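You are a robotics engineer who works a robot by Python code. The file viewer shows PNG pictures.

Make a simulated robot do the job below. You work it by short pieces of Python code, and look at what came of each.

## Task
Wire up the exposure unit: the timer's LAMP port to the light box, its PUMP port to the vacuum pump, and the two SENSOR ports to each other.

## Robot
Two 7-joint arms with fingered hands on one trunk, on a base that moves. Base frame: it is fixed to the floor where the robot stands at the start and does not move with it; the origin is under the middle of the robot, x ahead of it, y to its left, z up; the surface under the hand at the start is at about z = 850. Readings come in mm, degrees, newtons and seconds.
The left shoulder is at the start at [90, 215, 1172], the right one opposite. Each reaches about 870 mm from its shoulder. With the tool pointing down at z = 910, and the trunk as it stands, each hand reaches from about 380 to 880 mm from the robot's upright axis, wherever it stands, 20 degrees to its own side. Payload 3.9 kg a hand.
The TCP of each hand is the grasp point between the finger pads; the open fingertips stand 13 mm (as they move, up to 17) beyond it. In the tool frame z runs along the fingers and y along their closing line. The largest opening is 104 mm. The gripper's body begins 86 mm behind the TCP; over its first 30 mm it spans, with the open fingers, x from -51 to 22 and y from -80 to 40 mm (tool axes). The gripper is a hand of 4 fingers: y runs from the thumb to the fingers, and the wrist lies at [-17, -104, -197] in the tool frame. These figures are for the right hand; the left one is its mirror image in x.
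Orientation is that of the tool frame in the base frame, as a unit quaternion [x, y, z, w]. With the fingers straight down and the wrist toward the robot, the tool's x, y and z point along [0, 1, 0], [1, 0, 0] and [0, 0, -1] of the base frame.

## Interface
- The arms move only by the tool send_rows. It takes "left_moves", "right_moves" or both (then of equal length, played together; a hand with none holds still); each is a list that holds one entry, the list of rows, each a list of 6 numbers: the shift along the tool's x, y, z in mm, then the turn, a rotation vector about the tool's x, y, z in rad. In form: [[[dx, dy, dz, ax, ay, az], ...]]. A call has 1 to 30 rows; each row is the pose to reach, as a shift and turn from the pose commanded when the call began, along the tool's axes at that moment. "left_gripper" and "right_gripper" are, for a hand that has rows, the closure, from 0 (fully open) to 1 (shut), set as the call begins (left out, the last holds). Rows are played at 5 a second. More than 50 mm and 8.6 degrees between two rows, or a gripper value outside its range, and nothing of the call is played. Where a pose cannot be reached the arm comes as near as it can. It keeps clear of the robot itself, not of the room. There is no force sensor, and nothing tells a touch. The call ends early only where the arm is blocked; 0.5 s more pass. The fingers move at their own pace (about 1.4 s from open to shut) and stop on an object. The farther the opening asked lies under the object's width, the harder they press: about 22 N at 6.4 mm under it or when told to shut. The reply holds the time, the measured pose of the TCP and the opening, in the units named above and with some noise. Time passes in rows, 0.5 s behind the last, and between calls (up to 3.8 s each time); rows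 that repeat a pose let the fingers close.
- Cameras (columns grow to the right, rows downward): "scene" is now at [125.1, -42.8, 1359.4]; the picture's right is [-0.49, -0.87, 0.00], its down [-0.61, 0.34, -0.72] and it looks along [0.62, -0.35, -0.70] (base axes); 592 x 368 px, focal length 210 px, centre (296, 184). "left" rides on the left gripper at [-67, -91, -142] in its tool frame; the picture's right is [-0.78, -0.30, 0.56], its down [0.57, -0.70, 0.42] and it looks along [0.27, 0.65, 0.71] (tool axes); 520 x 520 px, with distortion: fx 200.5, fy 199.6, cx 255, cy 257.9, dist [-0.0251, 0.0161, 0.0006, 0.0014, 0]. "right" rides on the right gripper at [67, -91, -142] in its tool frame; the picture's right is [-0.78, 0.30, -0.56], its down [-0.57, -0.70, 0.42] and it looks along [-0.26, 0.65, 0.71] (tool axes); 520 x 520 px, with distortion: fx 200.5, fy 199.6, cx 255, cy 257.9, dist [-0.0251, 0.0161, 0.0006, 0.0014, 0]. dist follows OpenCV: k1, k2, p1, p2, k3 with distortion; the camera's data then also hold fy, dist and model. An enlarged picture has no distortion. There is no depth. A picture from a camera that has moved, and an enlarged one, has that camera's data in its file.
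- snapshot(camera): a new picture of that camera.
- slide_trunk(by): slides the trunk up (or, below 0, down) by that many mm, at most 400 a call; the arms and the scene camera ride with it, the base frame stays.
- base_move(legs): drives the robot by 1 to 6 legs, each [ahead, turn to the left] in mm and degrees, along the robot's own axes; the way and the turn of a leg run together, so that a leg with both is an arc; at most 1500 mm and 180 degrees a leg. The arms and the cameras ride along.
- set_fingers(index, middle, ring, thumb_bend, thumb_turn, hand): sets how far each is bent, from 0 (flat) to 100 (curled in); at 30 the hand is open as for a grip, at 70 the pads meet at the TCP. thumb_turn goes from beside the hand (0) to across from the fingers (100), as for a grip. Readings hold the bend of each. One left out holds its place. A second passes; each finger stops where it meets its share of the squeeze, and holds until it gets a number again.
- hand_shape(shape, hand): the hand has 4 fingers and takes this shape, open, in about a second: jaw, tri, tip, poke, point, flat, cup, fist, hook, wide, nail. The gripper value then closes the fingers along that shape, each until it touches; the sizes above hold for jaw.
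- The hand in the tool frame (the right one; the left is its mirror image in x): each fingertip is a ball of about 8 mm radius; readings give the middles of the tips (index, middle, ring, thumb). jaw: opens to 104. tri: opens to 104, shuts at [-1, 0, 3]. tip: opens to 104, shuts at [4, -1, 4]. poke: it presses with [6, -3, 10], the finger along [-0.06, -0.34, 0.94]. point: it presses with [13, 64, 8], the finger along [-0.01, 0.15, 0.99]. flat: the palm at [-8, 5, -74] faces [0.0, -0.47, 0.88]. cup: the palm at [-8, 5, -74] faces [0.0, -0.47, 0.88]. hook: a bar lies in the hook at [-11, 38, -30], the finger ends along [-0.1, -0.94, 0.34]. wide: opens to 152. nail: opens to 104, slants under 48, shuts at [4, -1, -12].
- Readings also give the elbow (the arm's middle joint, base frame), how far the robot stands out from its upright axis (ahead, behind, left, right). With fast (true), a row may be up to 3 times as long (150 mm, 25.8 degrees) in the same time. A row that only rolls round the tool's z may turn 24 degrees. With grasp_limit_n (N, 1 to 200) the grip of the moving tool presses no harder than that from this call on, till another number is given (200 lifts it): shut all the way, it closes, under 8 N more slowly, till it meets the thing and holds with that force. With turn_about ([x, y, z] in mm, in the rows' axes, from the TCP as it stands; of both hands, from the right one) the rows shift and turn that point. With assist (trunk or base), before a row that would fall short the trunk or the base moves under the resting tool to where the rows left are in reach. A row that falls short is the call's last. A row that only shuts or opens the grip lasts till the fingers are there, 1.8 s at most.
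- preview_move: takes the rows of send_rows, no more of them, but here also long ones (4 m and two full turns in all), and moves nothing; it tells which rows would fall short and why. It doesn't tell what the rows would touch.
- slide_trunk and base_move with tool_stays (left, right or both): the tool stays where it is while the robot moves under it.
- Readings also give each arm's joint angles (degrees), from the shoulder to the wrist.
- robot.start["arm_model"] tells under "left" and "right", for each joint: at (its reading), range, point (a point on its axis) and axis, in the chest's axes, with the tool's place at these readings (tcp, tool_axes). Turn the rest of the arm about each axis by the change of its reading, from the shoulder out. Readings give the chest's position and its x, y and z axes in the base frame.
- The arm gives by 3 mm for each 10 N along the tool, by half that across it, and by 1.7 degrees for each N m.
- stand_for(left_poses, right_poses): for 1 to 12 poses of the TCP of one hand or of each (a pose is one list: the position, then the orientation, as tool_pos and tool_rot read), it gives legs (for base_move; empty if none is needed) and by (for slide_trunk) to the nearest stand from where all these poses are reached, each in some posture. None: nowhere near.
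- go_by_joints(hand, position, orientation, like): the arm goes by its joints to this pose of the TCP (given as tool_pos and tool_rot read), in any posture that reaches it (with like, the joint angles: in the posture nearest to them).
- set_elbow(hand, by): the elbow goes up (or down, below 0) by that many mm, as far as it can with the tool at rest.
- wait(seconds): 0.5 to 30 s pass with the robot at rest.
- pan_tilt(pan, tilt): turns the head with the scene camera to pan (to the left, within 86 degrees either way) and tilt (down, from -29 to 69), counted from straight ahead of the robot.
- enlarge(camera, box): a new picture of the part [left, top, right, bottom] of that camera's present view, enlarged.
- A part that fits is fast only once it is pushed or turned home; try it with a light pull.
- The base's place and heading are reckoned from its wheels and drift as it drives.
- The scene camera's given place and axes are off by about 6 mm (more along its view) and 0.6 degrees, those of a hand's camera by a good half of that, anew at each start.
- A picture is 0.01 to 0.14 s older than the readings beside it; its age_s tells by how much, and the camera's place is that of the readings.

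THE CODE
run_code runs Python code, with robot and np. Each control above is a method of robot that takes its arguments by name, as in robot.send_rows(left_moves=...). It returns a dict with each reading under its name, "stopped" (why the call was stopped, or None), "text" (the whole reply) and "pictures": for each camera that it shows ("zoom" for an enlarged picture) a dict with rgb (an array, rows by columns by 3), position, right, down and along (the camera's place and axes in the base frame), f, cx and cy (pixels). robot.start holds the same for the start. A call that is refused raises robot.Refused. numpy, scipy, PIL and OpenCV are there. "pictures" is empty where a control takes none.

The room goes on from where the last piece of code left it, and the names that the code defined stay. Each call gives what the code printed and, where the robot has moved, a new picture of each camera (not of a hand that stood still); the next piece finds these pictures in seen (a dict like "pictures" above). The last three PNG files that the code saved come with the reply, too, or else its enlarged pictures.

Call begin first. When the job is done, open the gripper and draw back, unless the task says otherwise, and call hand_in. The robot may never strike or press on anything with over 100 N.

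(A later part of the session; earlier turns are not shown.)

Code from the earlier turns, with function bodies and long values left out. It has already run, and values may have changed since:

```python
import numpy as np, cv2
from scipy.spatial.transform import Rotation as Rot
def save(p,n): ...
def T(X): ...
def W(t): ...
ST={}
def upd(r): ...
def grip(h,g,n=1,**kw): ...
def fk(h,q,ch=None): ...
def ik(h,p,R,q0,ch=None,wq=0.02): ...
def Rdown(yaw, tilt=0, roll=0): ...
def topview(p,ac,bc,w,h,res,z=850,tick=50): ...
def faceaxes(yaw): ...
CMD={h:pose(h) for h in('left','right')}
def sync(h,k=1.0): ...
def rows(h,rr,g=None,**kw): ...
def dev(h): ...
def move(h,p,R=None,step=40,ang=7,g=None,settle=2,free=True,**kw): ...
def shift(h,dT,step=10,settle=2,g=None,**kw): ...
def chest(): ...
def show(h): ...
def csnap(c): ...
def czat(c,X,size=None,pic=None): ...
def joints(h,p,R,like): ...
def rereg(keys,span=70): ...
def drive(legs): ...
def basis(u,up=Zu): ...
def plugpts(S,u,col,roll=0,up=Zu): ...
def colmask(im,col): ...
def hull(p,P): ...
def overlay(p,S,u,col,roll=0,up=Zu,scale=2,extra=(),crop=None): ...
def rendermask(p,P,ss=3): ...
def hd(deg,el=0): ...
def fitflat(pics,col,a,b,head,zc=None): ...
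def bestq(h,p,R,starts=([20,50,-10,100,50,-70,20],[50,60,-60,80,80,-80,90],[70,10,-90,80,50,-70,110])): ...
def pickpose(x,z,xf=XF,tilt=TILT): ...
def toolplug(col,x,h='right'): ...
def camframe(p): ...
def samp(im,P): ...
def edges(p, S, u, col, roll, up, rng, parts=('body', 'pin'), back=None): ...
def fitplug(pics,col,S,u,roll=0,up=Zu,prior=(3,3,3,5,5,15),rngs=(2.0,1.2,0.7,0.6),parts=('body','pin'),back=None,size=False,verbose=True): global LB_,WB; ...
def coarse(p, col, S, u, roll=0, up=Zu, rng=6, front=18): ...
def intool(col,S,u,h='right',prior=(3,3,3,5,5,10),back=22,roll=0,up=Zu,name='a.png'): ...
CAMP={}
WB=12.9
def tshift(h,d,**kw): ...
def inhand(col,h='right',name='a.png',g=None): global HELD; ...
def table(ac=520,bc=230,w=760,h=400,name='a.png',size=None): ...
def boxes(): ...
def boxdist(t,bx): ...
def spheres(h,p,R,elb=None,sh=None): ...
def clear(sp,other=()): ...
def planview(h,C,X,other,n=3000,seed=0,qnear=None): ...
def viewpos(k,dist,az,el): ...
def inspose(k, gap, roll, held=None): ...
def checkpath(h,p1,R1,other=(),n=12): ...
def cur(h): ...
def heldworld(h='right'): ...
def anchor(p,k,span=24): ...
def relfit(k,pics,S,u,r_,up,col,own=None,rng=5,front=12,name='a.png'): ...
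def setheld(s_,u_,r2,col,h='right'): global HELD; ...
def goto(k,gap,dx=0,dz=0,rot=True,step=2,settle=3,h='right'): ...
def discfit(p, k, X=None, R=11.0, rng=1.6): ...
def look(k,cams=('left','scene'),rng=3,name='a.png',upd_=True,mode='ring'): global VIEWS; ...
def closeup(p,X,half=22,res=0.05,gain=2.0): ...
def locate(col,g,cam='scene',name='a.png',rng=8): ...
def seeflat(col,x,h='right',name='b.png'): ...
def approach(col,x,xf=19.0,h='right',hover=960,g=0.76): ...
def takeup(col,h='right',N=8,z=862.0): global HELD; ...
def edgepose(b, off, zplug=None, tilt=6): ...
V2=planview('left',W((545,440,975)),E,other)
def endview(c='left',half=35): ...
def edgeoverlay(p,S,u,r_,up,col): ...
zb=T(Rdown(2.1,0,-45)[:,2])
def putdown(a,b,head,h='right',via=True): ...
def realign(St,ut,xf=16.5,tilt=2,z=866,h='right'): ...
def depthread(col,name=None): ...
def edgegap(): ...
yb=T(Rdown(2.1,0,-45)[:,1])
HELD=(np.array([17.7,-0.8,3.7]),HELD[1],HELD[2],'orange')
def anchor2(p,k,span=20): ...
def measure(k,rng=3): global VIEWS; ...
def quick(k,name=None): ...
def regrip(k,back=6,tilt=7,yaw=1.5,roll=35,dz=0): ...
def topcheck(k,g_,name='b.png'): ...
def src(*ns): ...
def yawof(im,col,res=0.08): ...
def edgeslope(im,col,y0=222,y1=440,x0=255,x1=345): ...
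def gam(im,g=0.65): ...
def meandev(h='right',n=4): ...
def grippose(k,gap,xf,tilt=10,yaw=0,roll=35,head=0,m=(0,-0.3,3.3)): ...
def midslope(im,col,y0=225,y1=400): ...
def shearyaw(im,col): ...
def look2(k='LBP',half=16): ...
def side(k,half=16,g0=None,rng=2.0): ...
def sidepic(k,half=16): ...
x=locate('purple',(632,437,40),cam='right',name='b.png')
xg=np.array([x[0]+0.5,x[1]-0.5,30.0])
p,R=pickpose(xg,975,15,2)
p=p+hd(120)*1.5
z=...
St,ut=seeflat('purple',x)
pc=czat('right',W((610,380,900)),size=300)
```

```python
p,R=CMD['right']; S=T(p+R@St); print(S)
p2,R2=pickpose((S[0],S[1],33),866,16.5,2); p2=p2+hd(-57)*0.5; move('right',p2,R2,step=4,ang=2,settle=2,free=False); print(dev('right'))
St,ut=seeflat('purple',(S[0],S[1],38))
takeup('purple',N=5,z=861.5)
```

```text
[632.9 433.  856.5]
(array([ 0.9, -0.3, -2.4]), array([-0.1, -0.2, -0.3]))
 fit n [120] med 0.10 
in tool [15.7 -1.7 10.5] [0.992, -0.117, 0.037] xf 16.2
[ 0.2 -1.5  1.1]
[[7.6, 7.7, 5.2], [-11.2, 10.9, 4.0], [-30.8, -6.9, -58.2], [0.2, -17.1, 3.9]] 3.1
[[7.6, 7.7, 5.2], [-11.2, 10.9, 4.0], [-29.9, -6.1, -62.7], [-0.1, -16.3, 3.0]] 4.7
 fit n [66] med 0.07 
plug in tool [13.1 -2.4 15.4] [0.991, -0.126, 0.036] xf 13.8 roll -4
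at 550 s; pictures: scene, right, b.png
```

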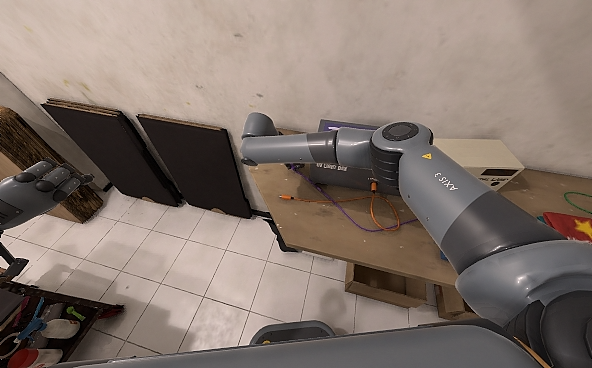

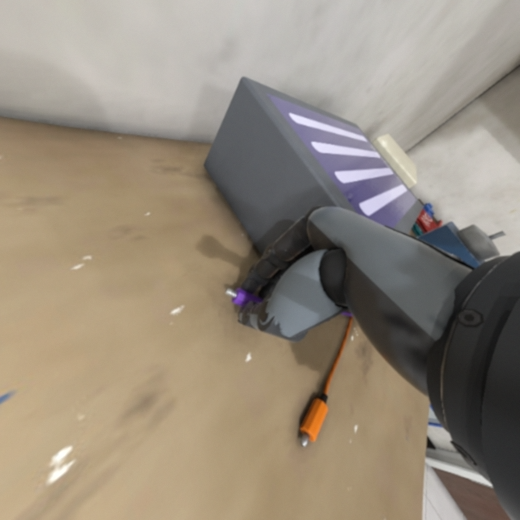

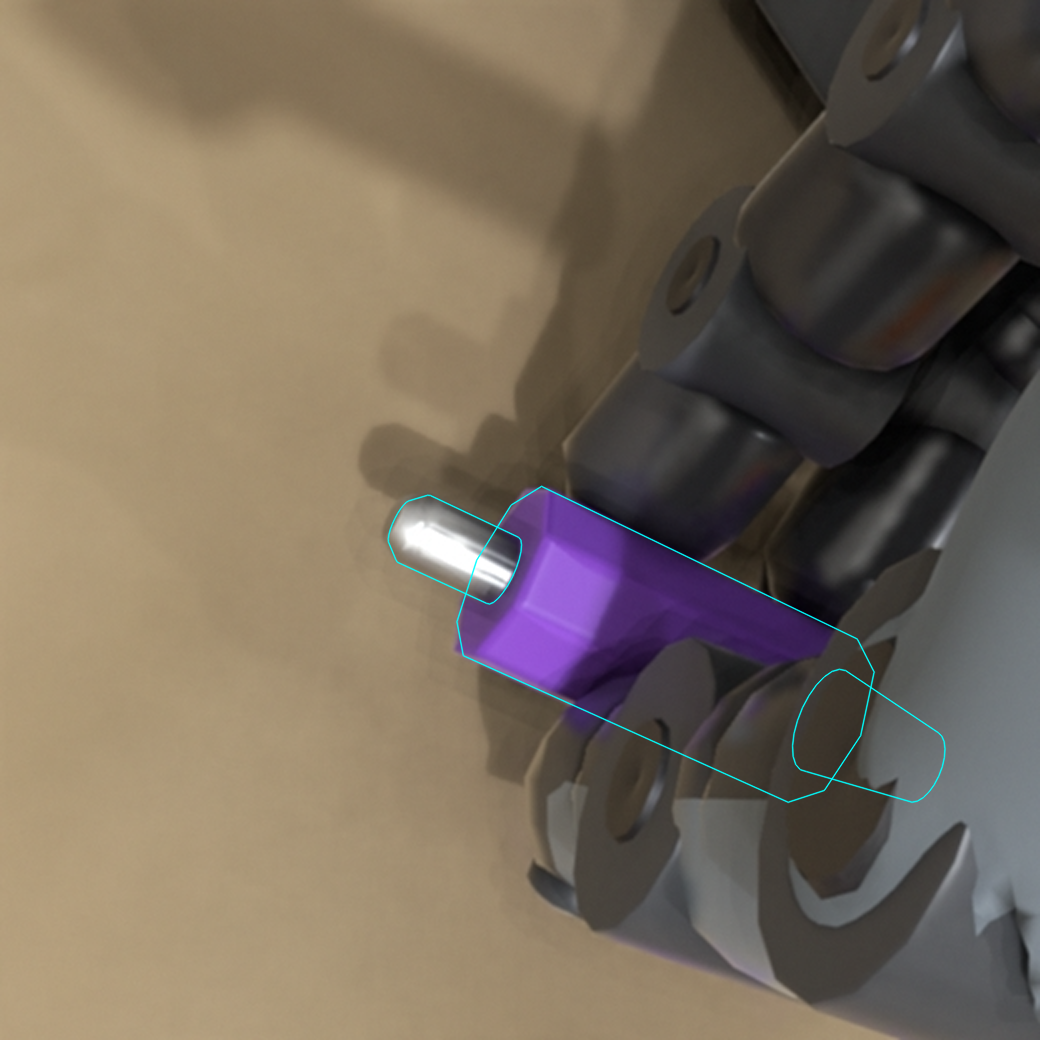

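```python
z=depthread('purple')
St,ut=HELD[:2]; d=St-CAMP['right']; HELD=(St+d*(z-St[2])/d[2],ut,HELD[2],'purple'); print(HELD)
p,R=pickpose((560,425,45),885,17,2); move('right',p,R,step=12,settle=0)
p,R=pickpose((500,370,75),890,17,2); move('right',p,R,step=15,settle=2)
z=depthread('purple',name='b.png'); show('right')
table(520,250,700,400)
```

```text
fit n [64] med 0.05 
plug in tool [13.  -2.4 15.4] [0.991, -0.132, 0.024] xf 13.6 roll -7
  mid [-0.4 -0.6 15.1] z if y=-3.5: 10.0 tips [[7.6, 7.7, 5.2], [-11.2, 10.9, 4.0], [-0.1, -16.3, 3.0]] 4.7 dev [ 0.4  0.1 -1.1]
(array([14.9, -5.4, 10. ]), array([ 1. , -0.1,  0. ]), np.float64(-7.1248969516144385), 'purple')
 fit n [80] med 0.06 
plug in tool [14.8 -5.2 10.1] [0.99, -0.139, -0.025] xf 15.1 roll -20
  mid [-0.2 -3.1 10.5] z if y=-3.5: 9.9 tips [[7.6, 7.7, 5.2], [-11.2, 10.9, 4.0], [-0.1, -16.3, 3.0]] 4.7 dev [ 0.4  0.8 -0.6]
right T [496.1 354.7 889.1] x [0.262, 0.964, 0.037] z [0.012, 0.035, -0.999] w 4.7 q [76.5, 47.8, -100.4, 122.6, 40.3, -89.4, 137.0] elb [ 446.1   37.5 1212.7]
at 554 s; pictures: scene, right, b.png, a.png
```

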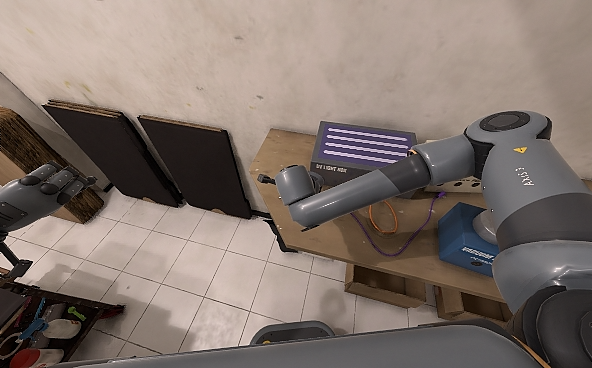

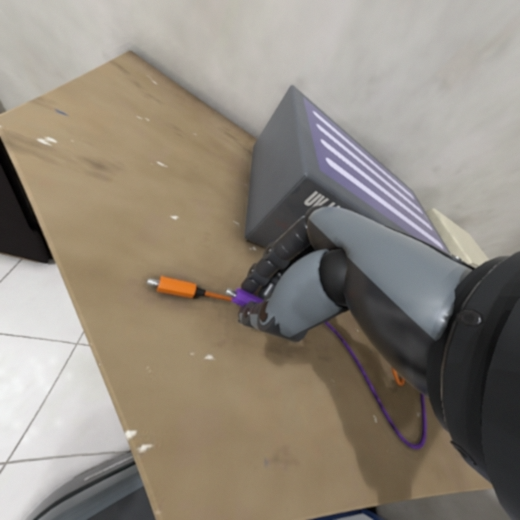

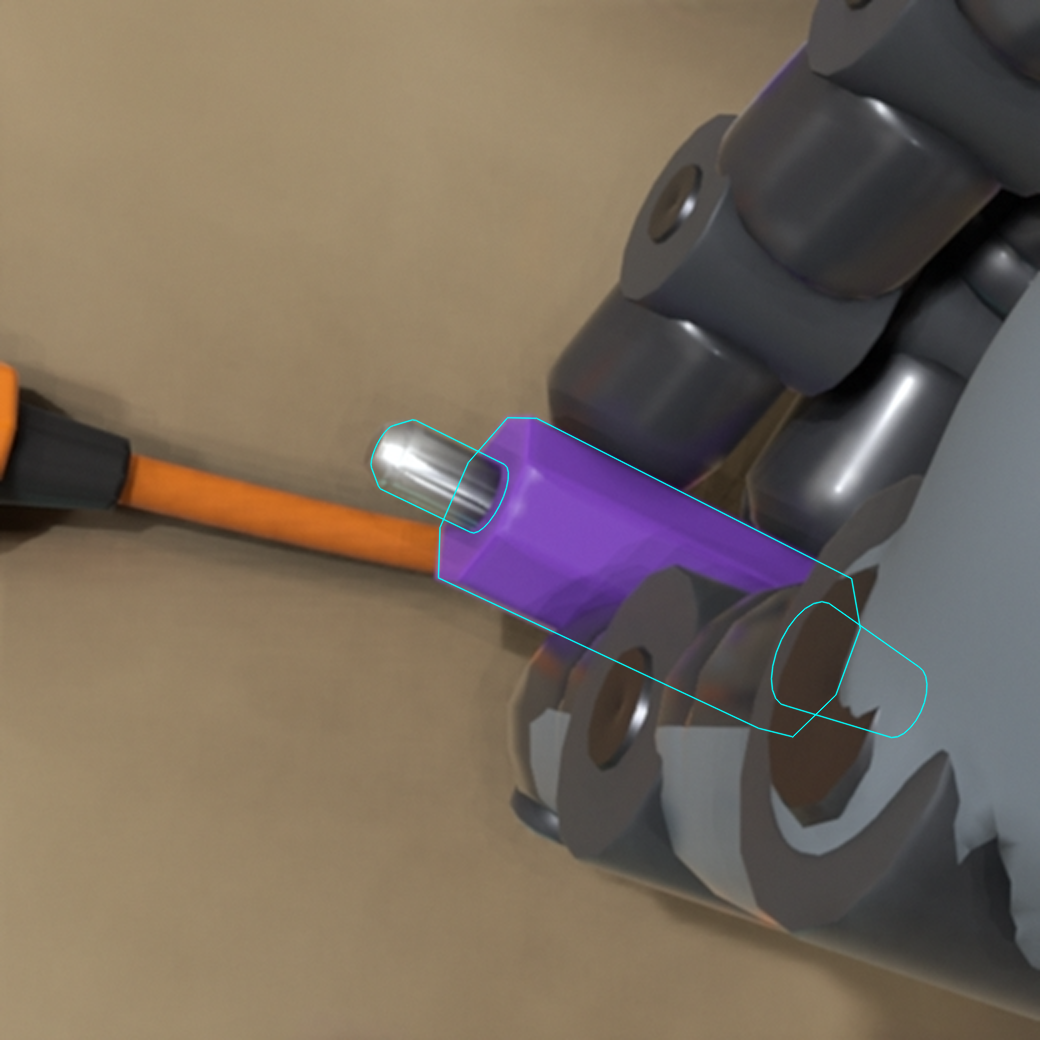

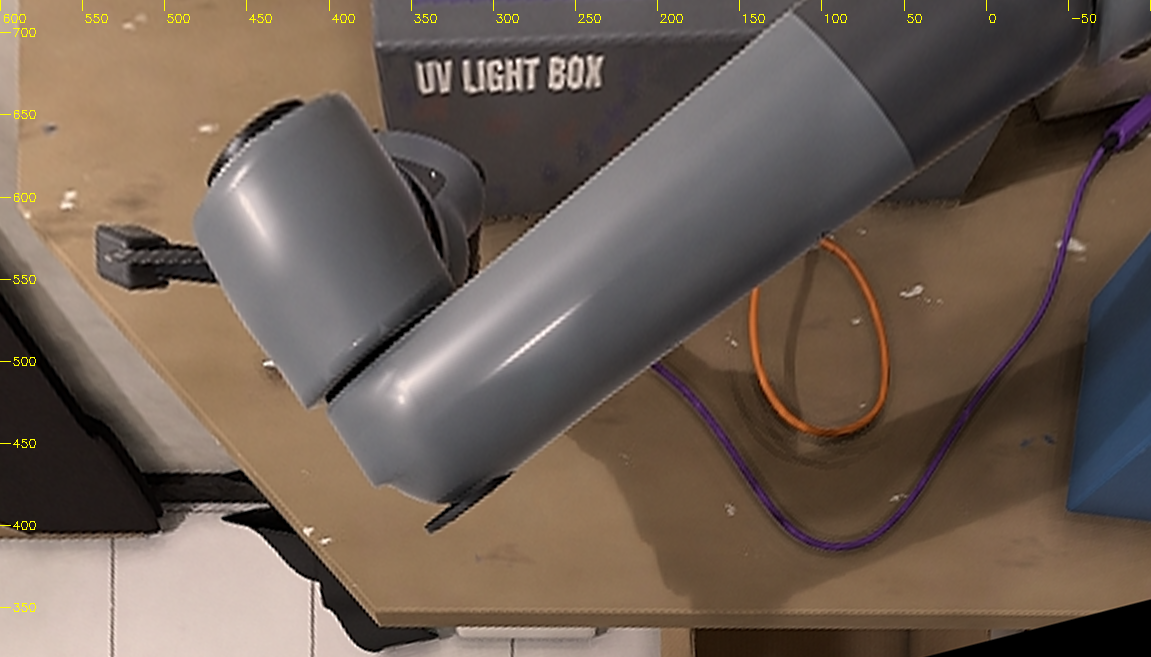

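```python
p,R=pickpose((450,340,68),885,17,2); move('right',p,R,step=15,settle=1)
move('right',np.r_[p[:2],872],R,step=6,settle=1); move('right',np.r_[p[:2],865.0],R,step=3,settle=2,free=False); print(dev('right'))
grip('right',0.76,n=5); 
St,ut=seeflat('purple',(449,338,76))
x=realign(St,ut,xf=17.8,z=865)
St,ut=seeflat('purple',x)
```

```text
(array([ 0.1, -1. ,  0.4]), array([ 0.3,  0.1, -0.2]))
 fit n [78] med 0.02 
in tool [15.3 -6.  10.9] [0.995, -0.092, 0.039] xf 16.2
plug [444.  341.   73.3]
 fit n [86] med 0.03 
in tool [16.6  1.3 11.2] [0.999, -0.003, 0.037] xf 17.0
at 560 s; pictures: scene, right, b.png
```

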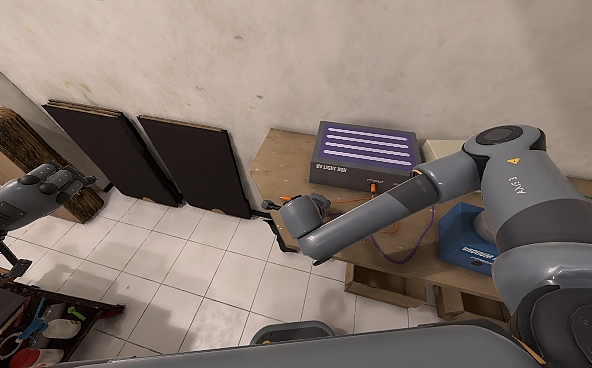

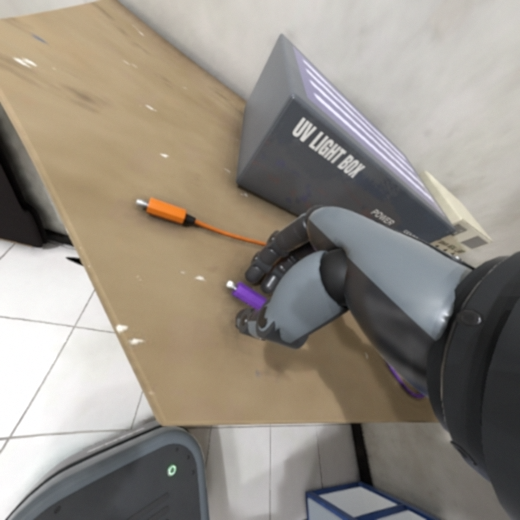

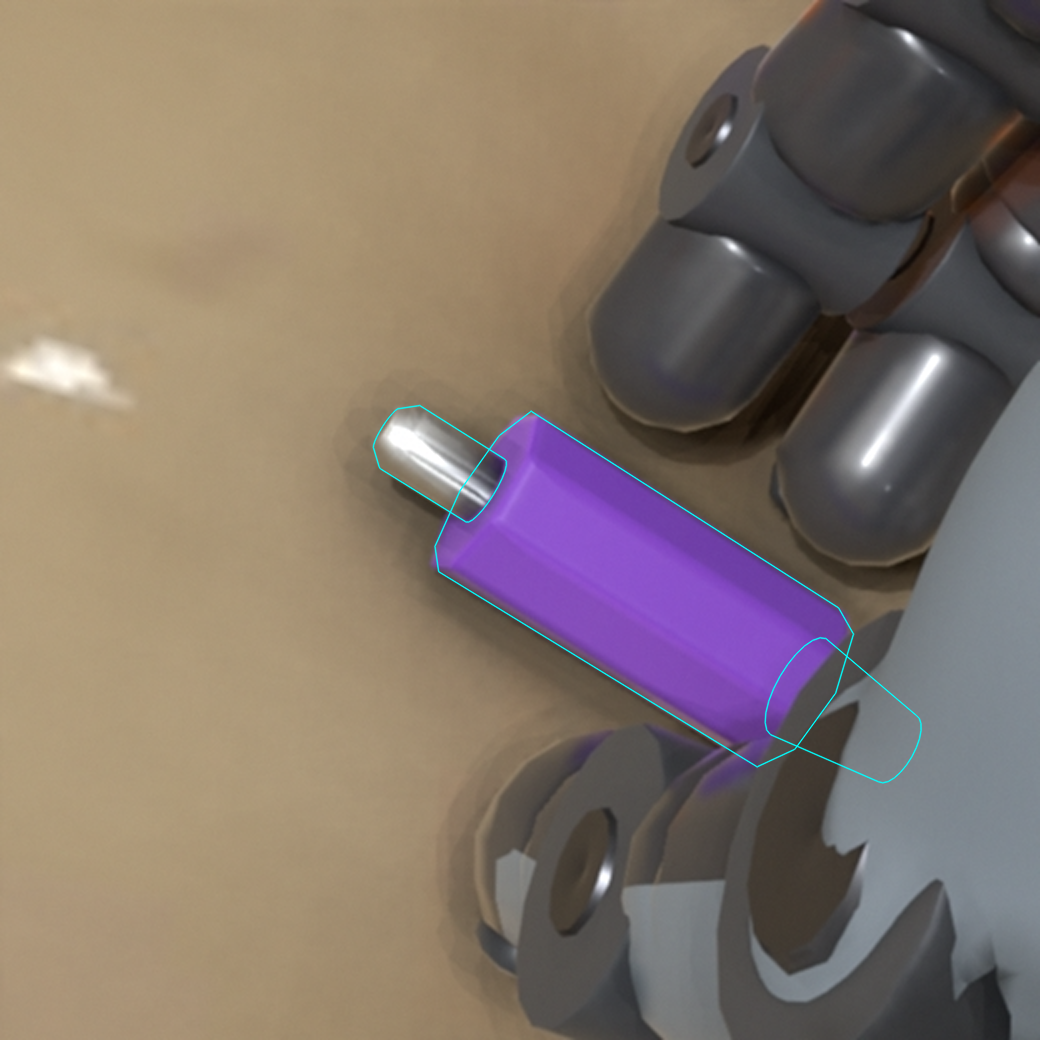

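```python
tshift('right',(-0.5,2.0,0),settle=1)
takeup('purple',N=5,z=860.3)
z=depthread('purple',name='b.png')
```

```text
[1.1 0.8 2.5]
[[7.3, 9.4, 4.2], [-10.3, 9.2, 4.0], [-29.9, -7.3, -59.6], [-1.0, -17.3, 3.3]] 6.0
[[7.3, 9.4, 4.2], [-10.3, 9.2, 4.0], [-30.1, -6.0, -61.9], [-1.0, -17.3, 3.3]] 6.0
 fit n [86] med 0.06 
plug in tool [16.7 -4.4  9.4] [0.998, -0.053, -0.031] xf 16.6 roll -6
 fit n [84] med 0.05 
plug in tool [16.7 -4.5  9.2] [0.998, -0.053, -0.031] xf 16.6 roll -7
  mid [ 0.1 -3.6  9.7] z if y=-4.0: 9.0 tips [[7.3, 9.4, 4.2], [-10.3, 9.2, 4.0], [-1.0, -17.3, 3.3]] 6.0 dev [-0.4 -0.9 -0.3]
at 565 s; pictures: scene, right, b.png
```

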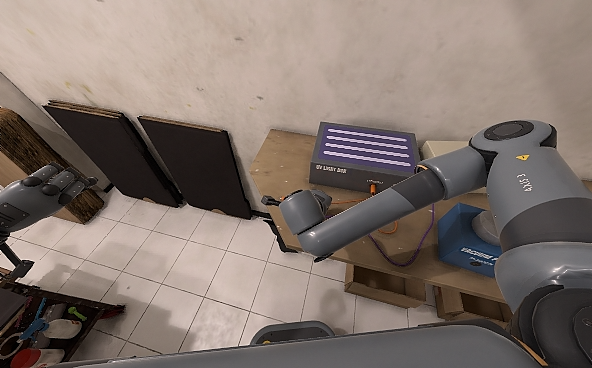

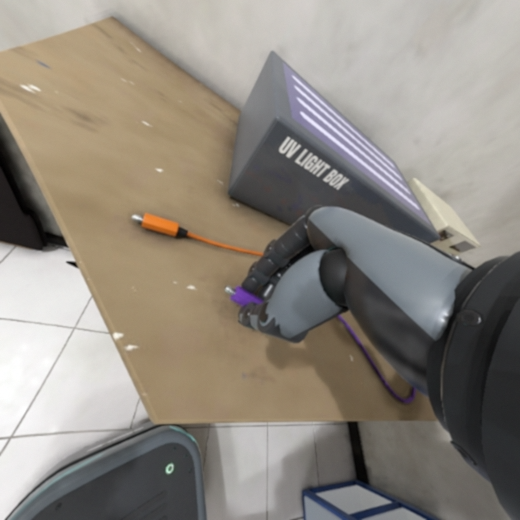

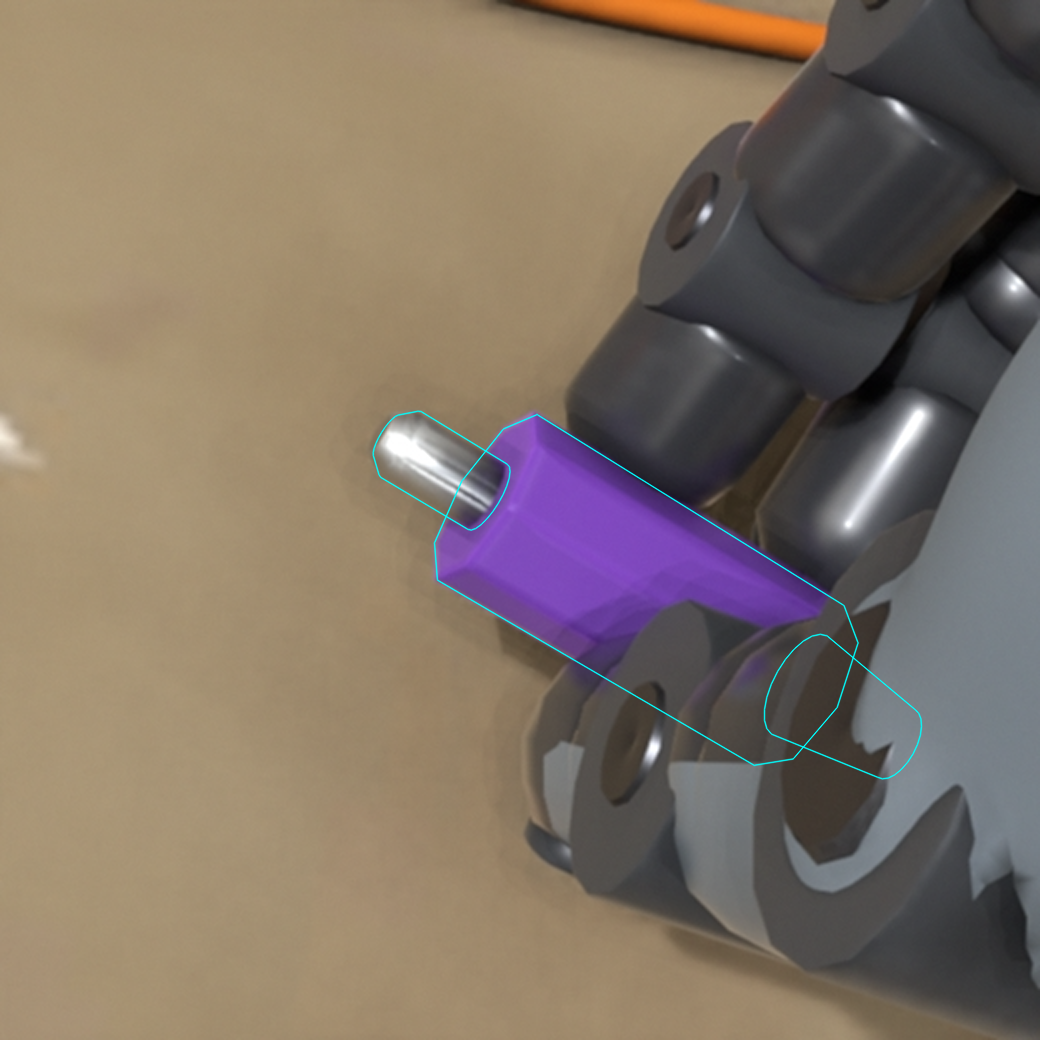

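```python
def edgepose(b,off,zplug=None,tilt=4,y=None):
    n,ex=faceaxes(2.1); E=W((589.6,146.7,962.0))-ex*(b-146.7); R=Rdown(2.1,0,-45); zb=R[:,2].copy(); R=R@Rot.from_euler('y',tilt,degrees=True).as_matrix()
    St,ut=HELD[:2]; mid=St-ut*(St@ut)
    if y is not None: mid[1]=y
    if zplug is not None: mid[2]=zplug
    return E-zb*(off+WB/2)-R@mid,R,E
pe,Re,E=edgepose(200,14,tilt=2); print(T(pe),bestq('right',pe,Re),checkpath('right',pe,Re,cur('left')))
pm=W((480,260,960)); print(checkpath('right',pm,Rdown(0,2,-20),cur('left')))
q,e=ik('right',pe,Re,ST['right_joint angles']); print(q,e); spR=spheres('right',pe,Re,fk('right',q)[2][3])
print(checkpath('left',V2[2][1],V2[2][2],spR), ik('left',V2[2][1],V2[2][2],V2[2][3])); show('left')
print(T(V2[2][1]+V2[2][2]@CAMP['left']))
```

```text
[568.9 198.8 985.9] (np.float64(0.0019070702702446338), 17.47619601493038, array([-17.8,  25.8, -23.7, 126.5, -54.2, -47.5,  71.4])) [ 19. 314.   6.   0.]
[ 30. 309.   0.   0.]
[  76.9   78.5 -127.1  133.1  -27.5  -90.9  137.4] 0.01181308547022343
[ 33. 112.   0.   0.] (array([ 42.2,  16.4, -44.1,  66.2, -47.1,  22.5,  22.2]), np.float64(0.007409221124553858))
left T [ 288.8  771.9 1122.6] x [0.046, 0.435, 0.899] z [0.967, 0.208, -0.15] w 0.2 q [3.3, 133.4, -54.3, 111.5, -111.5, -79.2, 150.5] elb [ -71.7  703.3 1410.4]
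[545. 440. 975.]
at 565 s; pictures: none, as the robot has not moved
```

```python
def drive(legs,**kw):
    r=upd(robot.base_move(legs=legs,**kw)); upd(robot.wait(seconds=1))
    for h in CMD: sync(h)
    print(ST['robot x, y, heading'],T(chest()[0]))
shift('right',(0,0,15),step=8)
drive([[0,-20]],tool_stays='right')
upd(robot.pan_tilt(pan=5,tilt=52))
rereg(['s1','s2','s3','s4','s5','s7','LBS','TIP','TIS','TIL']); show('right'); show('left')
z=depthread('purple')
pe,Re,E=edgepose(200,14,tilt=2); print(T(pe),checkpath('right',pe,Re,cur('left')))
q,e=ik('right',pe,Re,ST['right_joint angles']); print(q,e); spR=spheres('right',pe,Re,fk('right',q)[2][3])
print(checkpath('left',V2[2][1],V2[2][2],spR))
```

```text
[103.0, 237.1, -23.2] [   0.7  254.3 1225.5]
s1 0.32 [ -3.3 -19.3   0. ]; s2 0.32 [-14.4 -21.1   0. ]; s3 0.99 [0.4 0.9 0. ]; s4 0.42 [-4.5 -1.   0. ]; s7 0.28 [ -6.7 -16.9   0. ]; LBS 0.92 [0.5 1.4 0. ]; TIP 0.25 [-20.9  25.3   0. ]; TIS 0.28 [-5.7 16.8  0. ]; TIL 0.24 [-22.2  36.6   0. ]; 
rot -0.16 res [0.1 0.1]
chest [   0.8  254.6 1225.5] heading -0.9
right T [440.3 318.3 899.7] x [0.293, 0.956, 0.033] z [0.006, 0.033, -0.999] w 6.1 q [80.0, 27.7, -99.1, 119.3, 40.2, -92.3, 133.1] elb [ 370.1   -8.1 1195.8]
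left T [ 451.4  639.2 1123. ] x [0.197, 0.391, 0.899] z [0.978, -0.143, -0.152] w 0.2 q [3.3, 133.7, -54.3, 111.5, -111.5, -79.3, 150.8] elb [  91.6  703.9 1408.6]
 fit n [87] med 0.05 
plug in tool [16.6 -4.6  9.3] [0.998, -0.054, -0.028] xf 16.6 roll -8
  mid [ 0.1 -3.7  9.8] z if y=-4.0: 9.3 tips [[7.3, 9.4, 4.2], [-11.0, 9.0, 3.6], [-0.5, -17.1, 2.7]] 6.1 dev [ 0.1 -0.2  0. ]
[568.9 198.9 986. ] [ 19. 190.  19.   0.]
[  89.1   49.9 -125.1  120.6  -16.8  -84.2  138. ] 0.01012661009126974
[ 33. 111.  13.   0.]
at 572 s; pictures: scene, right, left, 1404_zoom.png, 1405_zoom.png, 1408_zoom.png
```

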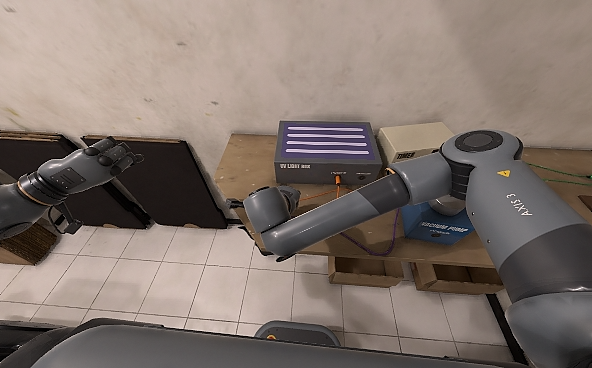

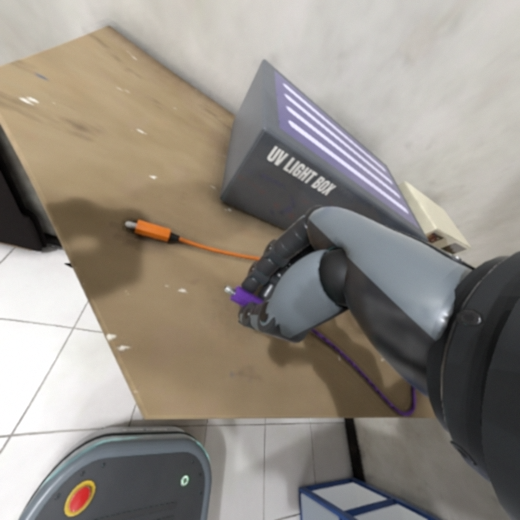

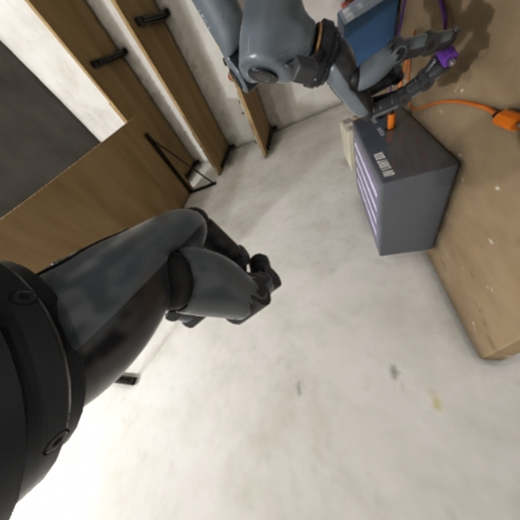

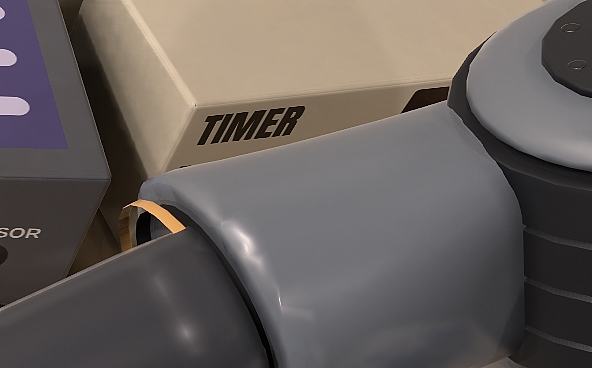

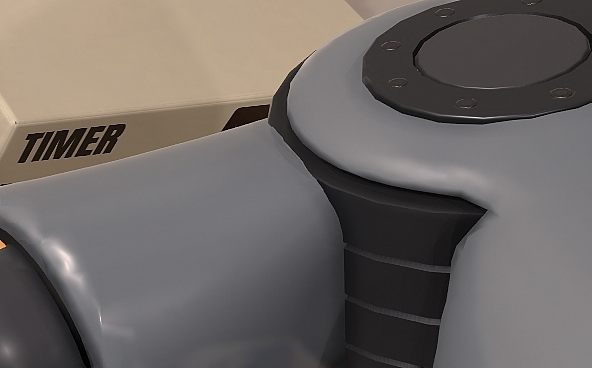

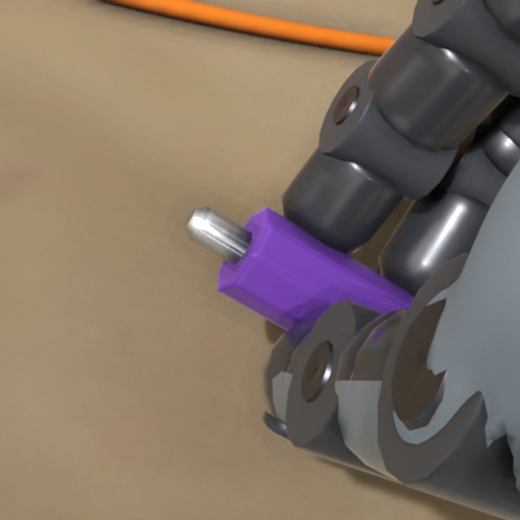

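```python
move('right',W((480,260,975)),Rdown(-4,2,-18),step=15,ang=3,settle=0)
move('right',pe-zb*15,Re,step=15,ang=3,settle=1)
move('right',pe,Re,step=8,settle=2)
move('left',V2[2][1],V2[2][2],step=35,settle=3); show('right'); show('left')
z=depthread('purple'); g,s,im=edgegap(); save(im,'a.png')
```

```text
right T [566.9 200.9 986.3] x [-0.066, 0.998, 0.023] z [0.707, 0.063, -0.704] w 5.5 q [86.7, 51.1, -122.6, 120.9, -18.2, -83.8, 135.6] elb [ 339.6 -110.2 1255.8]
left T [ 691.9  352.4 1020.1] x [0.318, 0.286, 0.904] z [0.945, -0.168, -0.28] w 0.2 q [52.5, 65.4, -63.7, 90.4, -136.7, -14.2, 150.8] elb [ 271.4  694.9 1175.5]
 fit n [77] med 0.04 
plug in tool [16.8 -4.6  9.3] [0.999, -0.046, 0.01] xf 17.0 roll -8
  mid [-0.3 -3.9  9.2] z if y=-4.1: 8.7 tips [[6.4, 8.9, 4.2], [-11.0, 9.0, 3.6], [-1.9, -17.2, 2.8]] 5.5 dev [-1.5  1.9  0.2]
  edge gap 17.3 side -1.4 plug mid in cmd tool [-0.1 -4.7  6.9] axis [0.999, -0.047, 0.009] roll -8
at 580 s; pictures: scene, right, left, a.png
```

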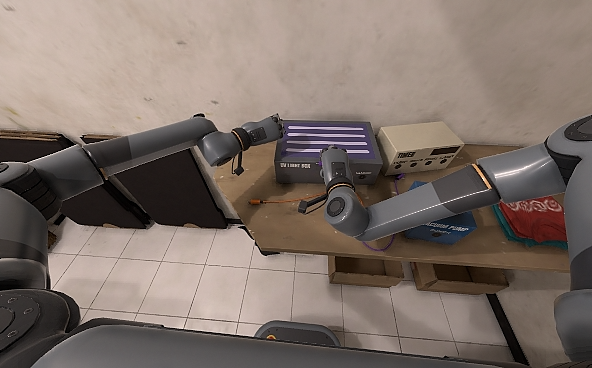

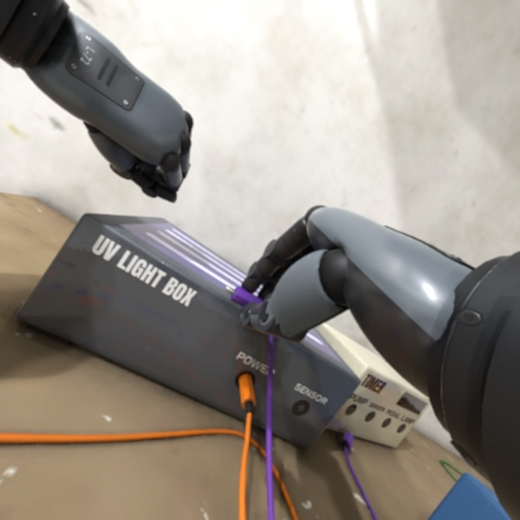

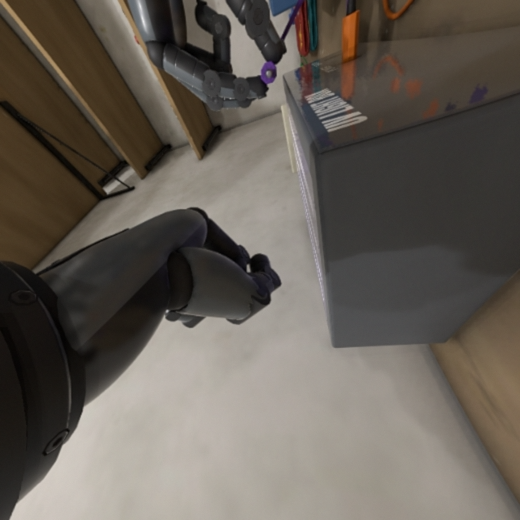

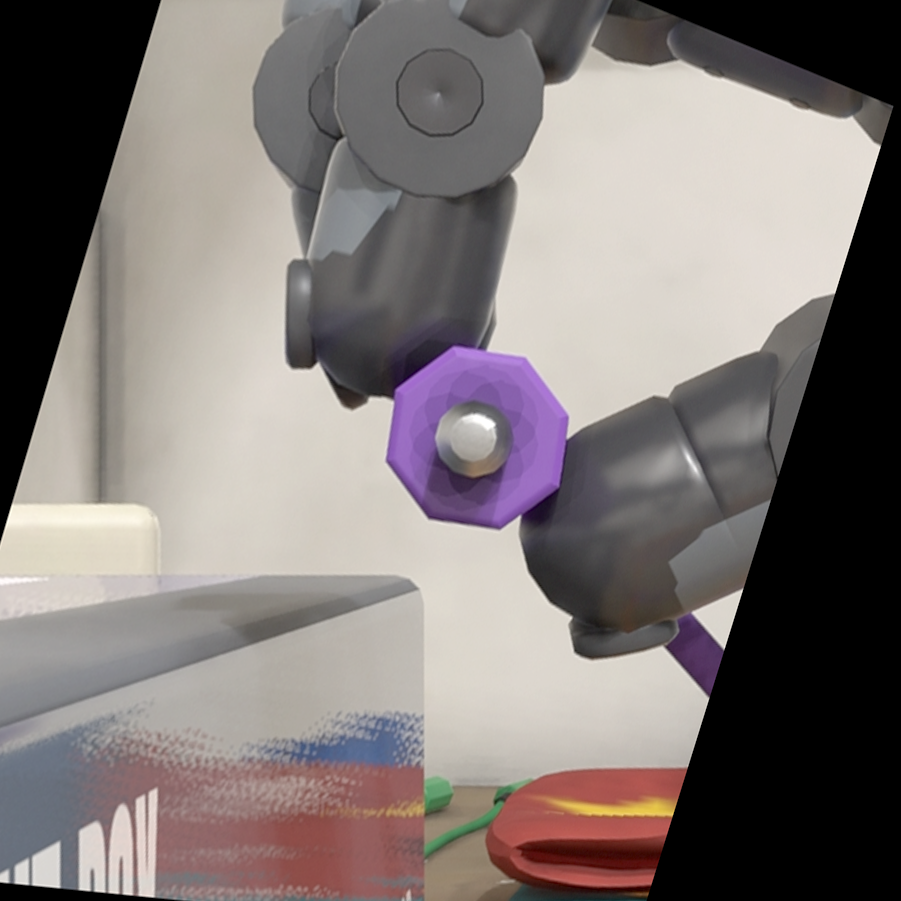

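```python
print(T(zb),T(yb))
move('right',CMD['right'][0]+zb*13+yb*1.0,None,step=4,settle=3,free=False)
g,s,im=edgegap(); ims=[im]
move('right',CMD['right'][0]+zb*(g-1.5)-yb*s*0.7,None,step=2,settle=3,free=False)
g,s,im=edgegap(); ims.append(im); z=depthread('purple'); save(np.hstack(ims),'a.png')
```

```text
[ 0.6  0.3 -0.7] [0.6 0.3 0.7]
  edge gap 5.2 side -0.9 plug mid in cmd tool [-0.2 -4.7  6.6] axis [0.999, -0.028, 0.02] roll -8
  edge gap 0.7 side -1.0 plug mid in cmd tool [-1.1 -5.3  7.5] axis [1.0, -0.016, 0.024] roll -8
 fit n [79] med 0.04 
plug in tool [17.1 -4.7  9. ] [0.999, -0.041, 0.0] xf 17.3 roll -9
  mid [-0.2 -4.   9. ] z if y=-4.2: 8.6 tips [[6.4, 8.9, 4.2], [-11.0, 9.0, 3.6], [-0.3, -17.4, 3.0]] 5.5 dev [-1.  -0.2 -1. ]
at 583 s; pictures: scene, right, a.png
```

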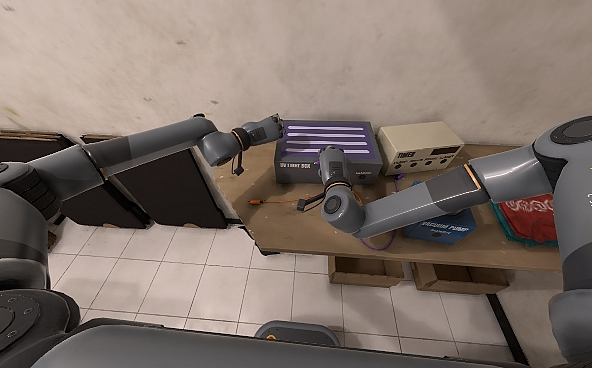

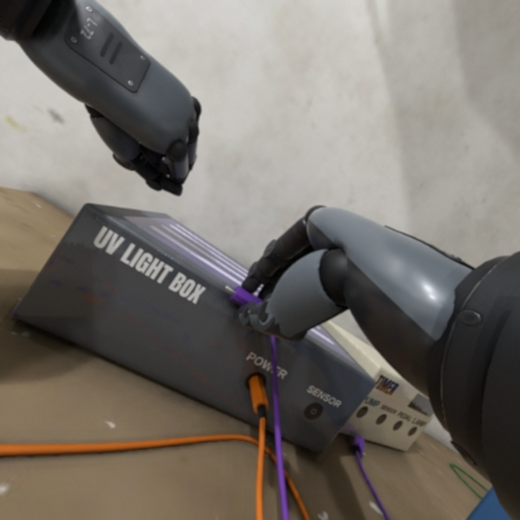

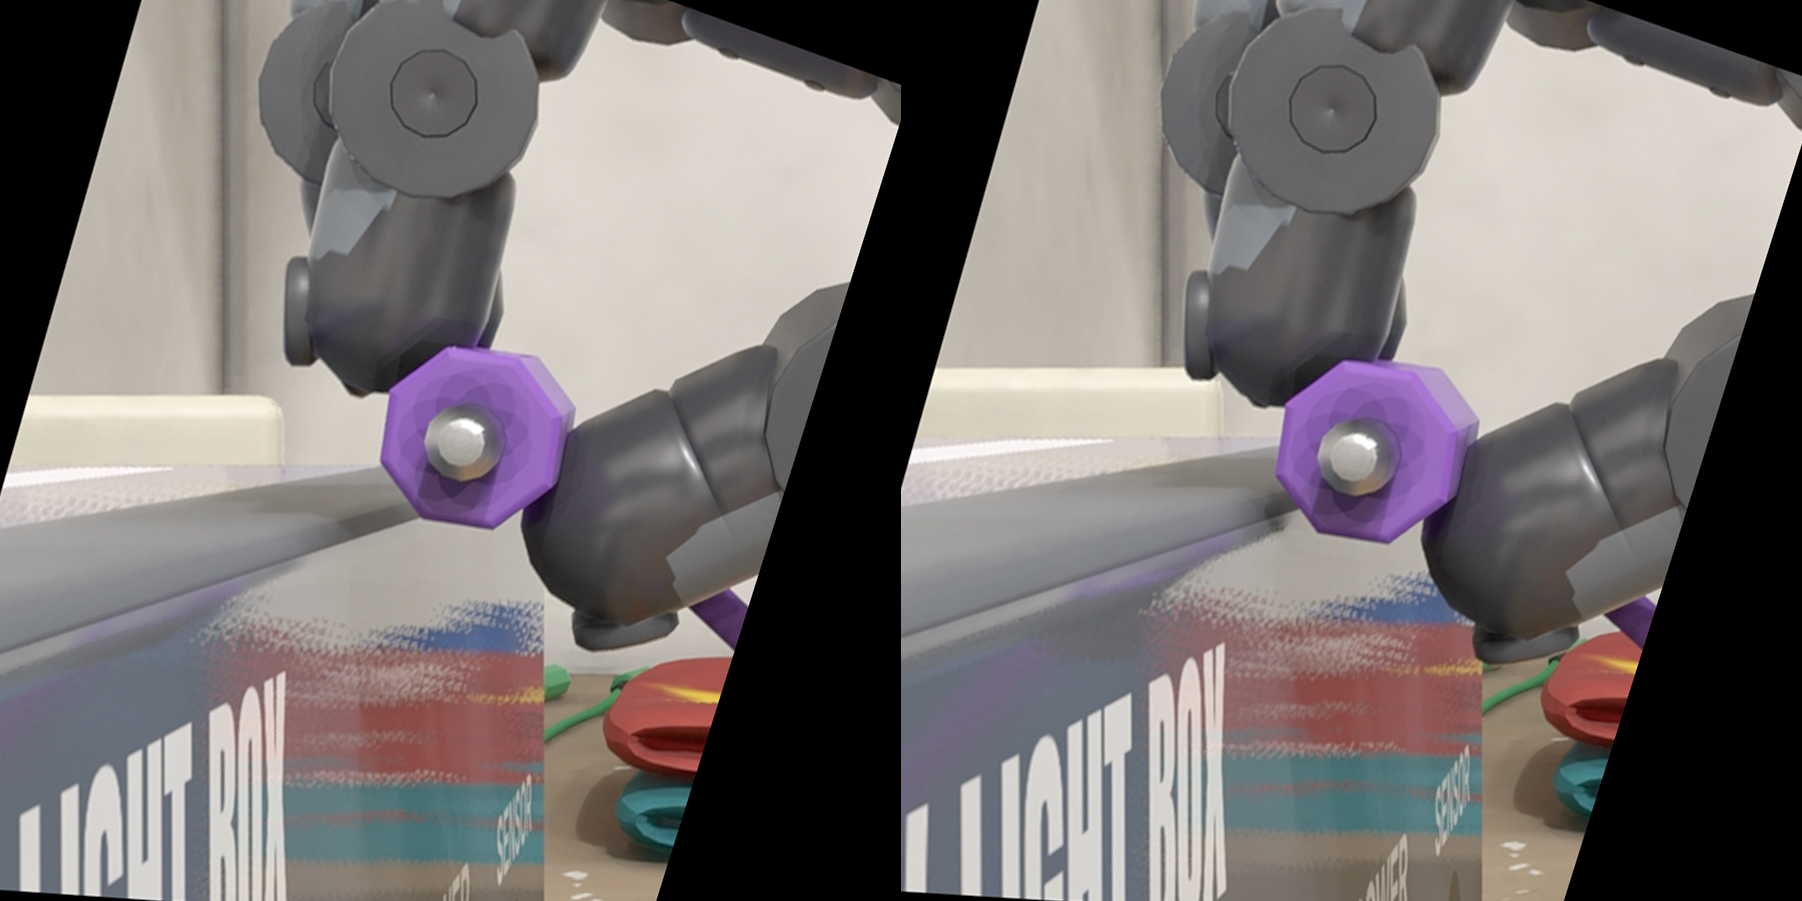

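```python
def press(d,n=1): shift('right',np.array(zb)*d,step=2,settle=2)
shift('right',np.array(zb)*1.0+np.array(yb)*0.8,settle=2); z=depthread('purple')
rows('right',[[0]*6]*3,None,grasp_limit_n=1.5); z=depthread('purple')
ims=[]
for i in range(8):
    press(0.9); z=depthread('purple'); 
    if z<5.3: break
g,s,im=edgegap(); save(im,'a.png')
```

```text
fit n [78] med 0.05 
plug in tool [17.2 -4.9  8.7] [0.999, -0.037, 0.003] xf 17.4 roll -8
  mid [-0.2 -4.3  8.6] z if y=-3.4: 10.1 tips [[6.4, 8.9, 4.2], [-10.6, 9.4, 3.4], [-0.5, -16.0, 3.4]] 5.5 dev [-0.6  0.2 -0.7]
 fit n [78] med 0.04 
plug in tool [17.1 -4.8  8.9] [0.999, -0.051, -0.0] xf 17.3 roll -8
  mid [-0.2 -3.9  8.9] z if y=-3.5: 9.6 tips [[6.7, 8.5, 4.1], [-10.5, 10.3, 4.0], [0.1, -16.5, 2.6]] 5.9 dev [-0.7  0.1 -0.5]
 fit n [78] med 0.06 
plug in tool [17.  -5.2  8.8] [0.999, -0.053, -0.006] xf 17.2 roll -7
  mid [-0.2 -4.3  8.9] z if y=-3.5: 10.2 tips [[6.7, 8.5, 4.1], [-10.5, 10.3, 4.0], [0.1, -16.5, 2.6]] 5.8 dev [-0.9  0.2  0.4]
 fit n [77] med 0.05 
plug in tool [17.  -5.3  8.3] [0.999, -0.049, -0.007] xf 17.2 roll -7
  mid [-0.2 -4.5  8.5] z if y=-3.5: 10.1 tips [[6.7, 8.5, 4.1], [-10.5, 10.3, 4.0], [0.1, -16.5, 2.6]] 5.8 dev [-1.5  0.2  0.7]
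 fit n [78] med 0.04 
plug in tool [17.1 -5.5  8.1] [0.999, -0.054, -0.005] xf 17.3 roll -7
  mid [-0.2 -4.5  8.2] z if y=-3.9: 9.2 tips [[7.0, 7.9, 4.0], [-11.1, 9.3, 3.4], [0.1, -16.5, 2.6]] 5.9 dev [-3.4 -0.   1.7]
dev right [-4.   0.2  2.1] [ 0.  -0.   0.2]
 fit n [78] med 0.05 
plug in tool [17.1 -5.5  7.8] [0.999, -0.052, -0.0] xf 17.3 roll -8
  mid [-0.2 -4.6  7.8] z if y=-3.9: 8.9 tips [[7.0, 7.9, 4.0], [-11.1, 9.3, 3.4], [0.1, -16.5, 2.6]] 5.9 dev [-4.   0.2  2.1]
 fit n [81] med 0.04 
plug in tool [17.2 -5.7  7. ] [0.999, -0.05, 0.009] xf 17.5 roll -10
  mid [-0.3 -4.8  6.8] z if y=-4.9: 6.6 tips [[7.0, 7.9, 4.0], [-11.1, 9.3, 3.4], [-0.3, -18.5, 5.4]] 6.0 dev [-2.5 -0.3  0.1]
 fit n [88] med 0.04 
plug in tool [17.  -6.   6.8] [0.999, -0.048, 0.014] xf 17.4 roll -15
  mid [-0.3 -5.2  6.5] z if y=-4.6: 7.5 tips [[7.0, 7.9, 4.0], [-11.1, 9.3, 3.4], [-1.8, -17.9, 3.9]] 6.0 dev [-2.7 -0.1  0.6]
 fit n [88] med 0.03 
plug in tool [17.2 -6.4  6.1] [0.997, -0.057, 0.045] xf 17.8 roll -2
  mid [-0.5 -5.4  5.3] z if y=-5.4: 5.3 tips [[6.7, 7.3, 4.0], [-11.1, 9.3, 3.4], [0.0, -19.1, 3.6]] 5.8 dev [-2.2  0.3 -0.9]
  edge gap -1.1 side -3.3 plug mid in cmd tool [ 1.  -8.4  2.1] axis [0.998, -0.035, 0.061] roll 5
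at 590 s; pictures: scene, right, a.png
```

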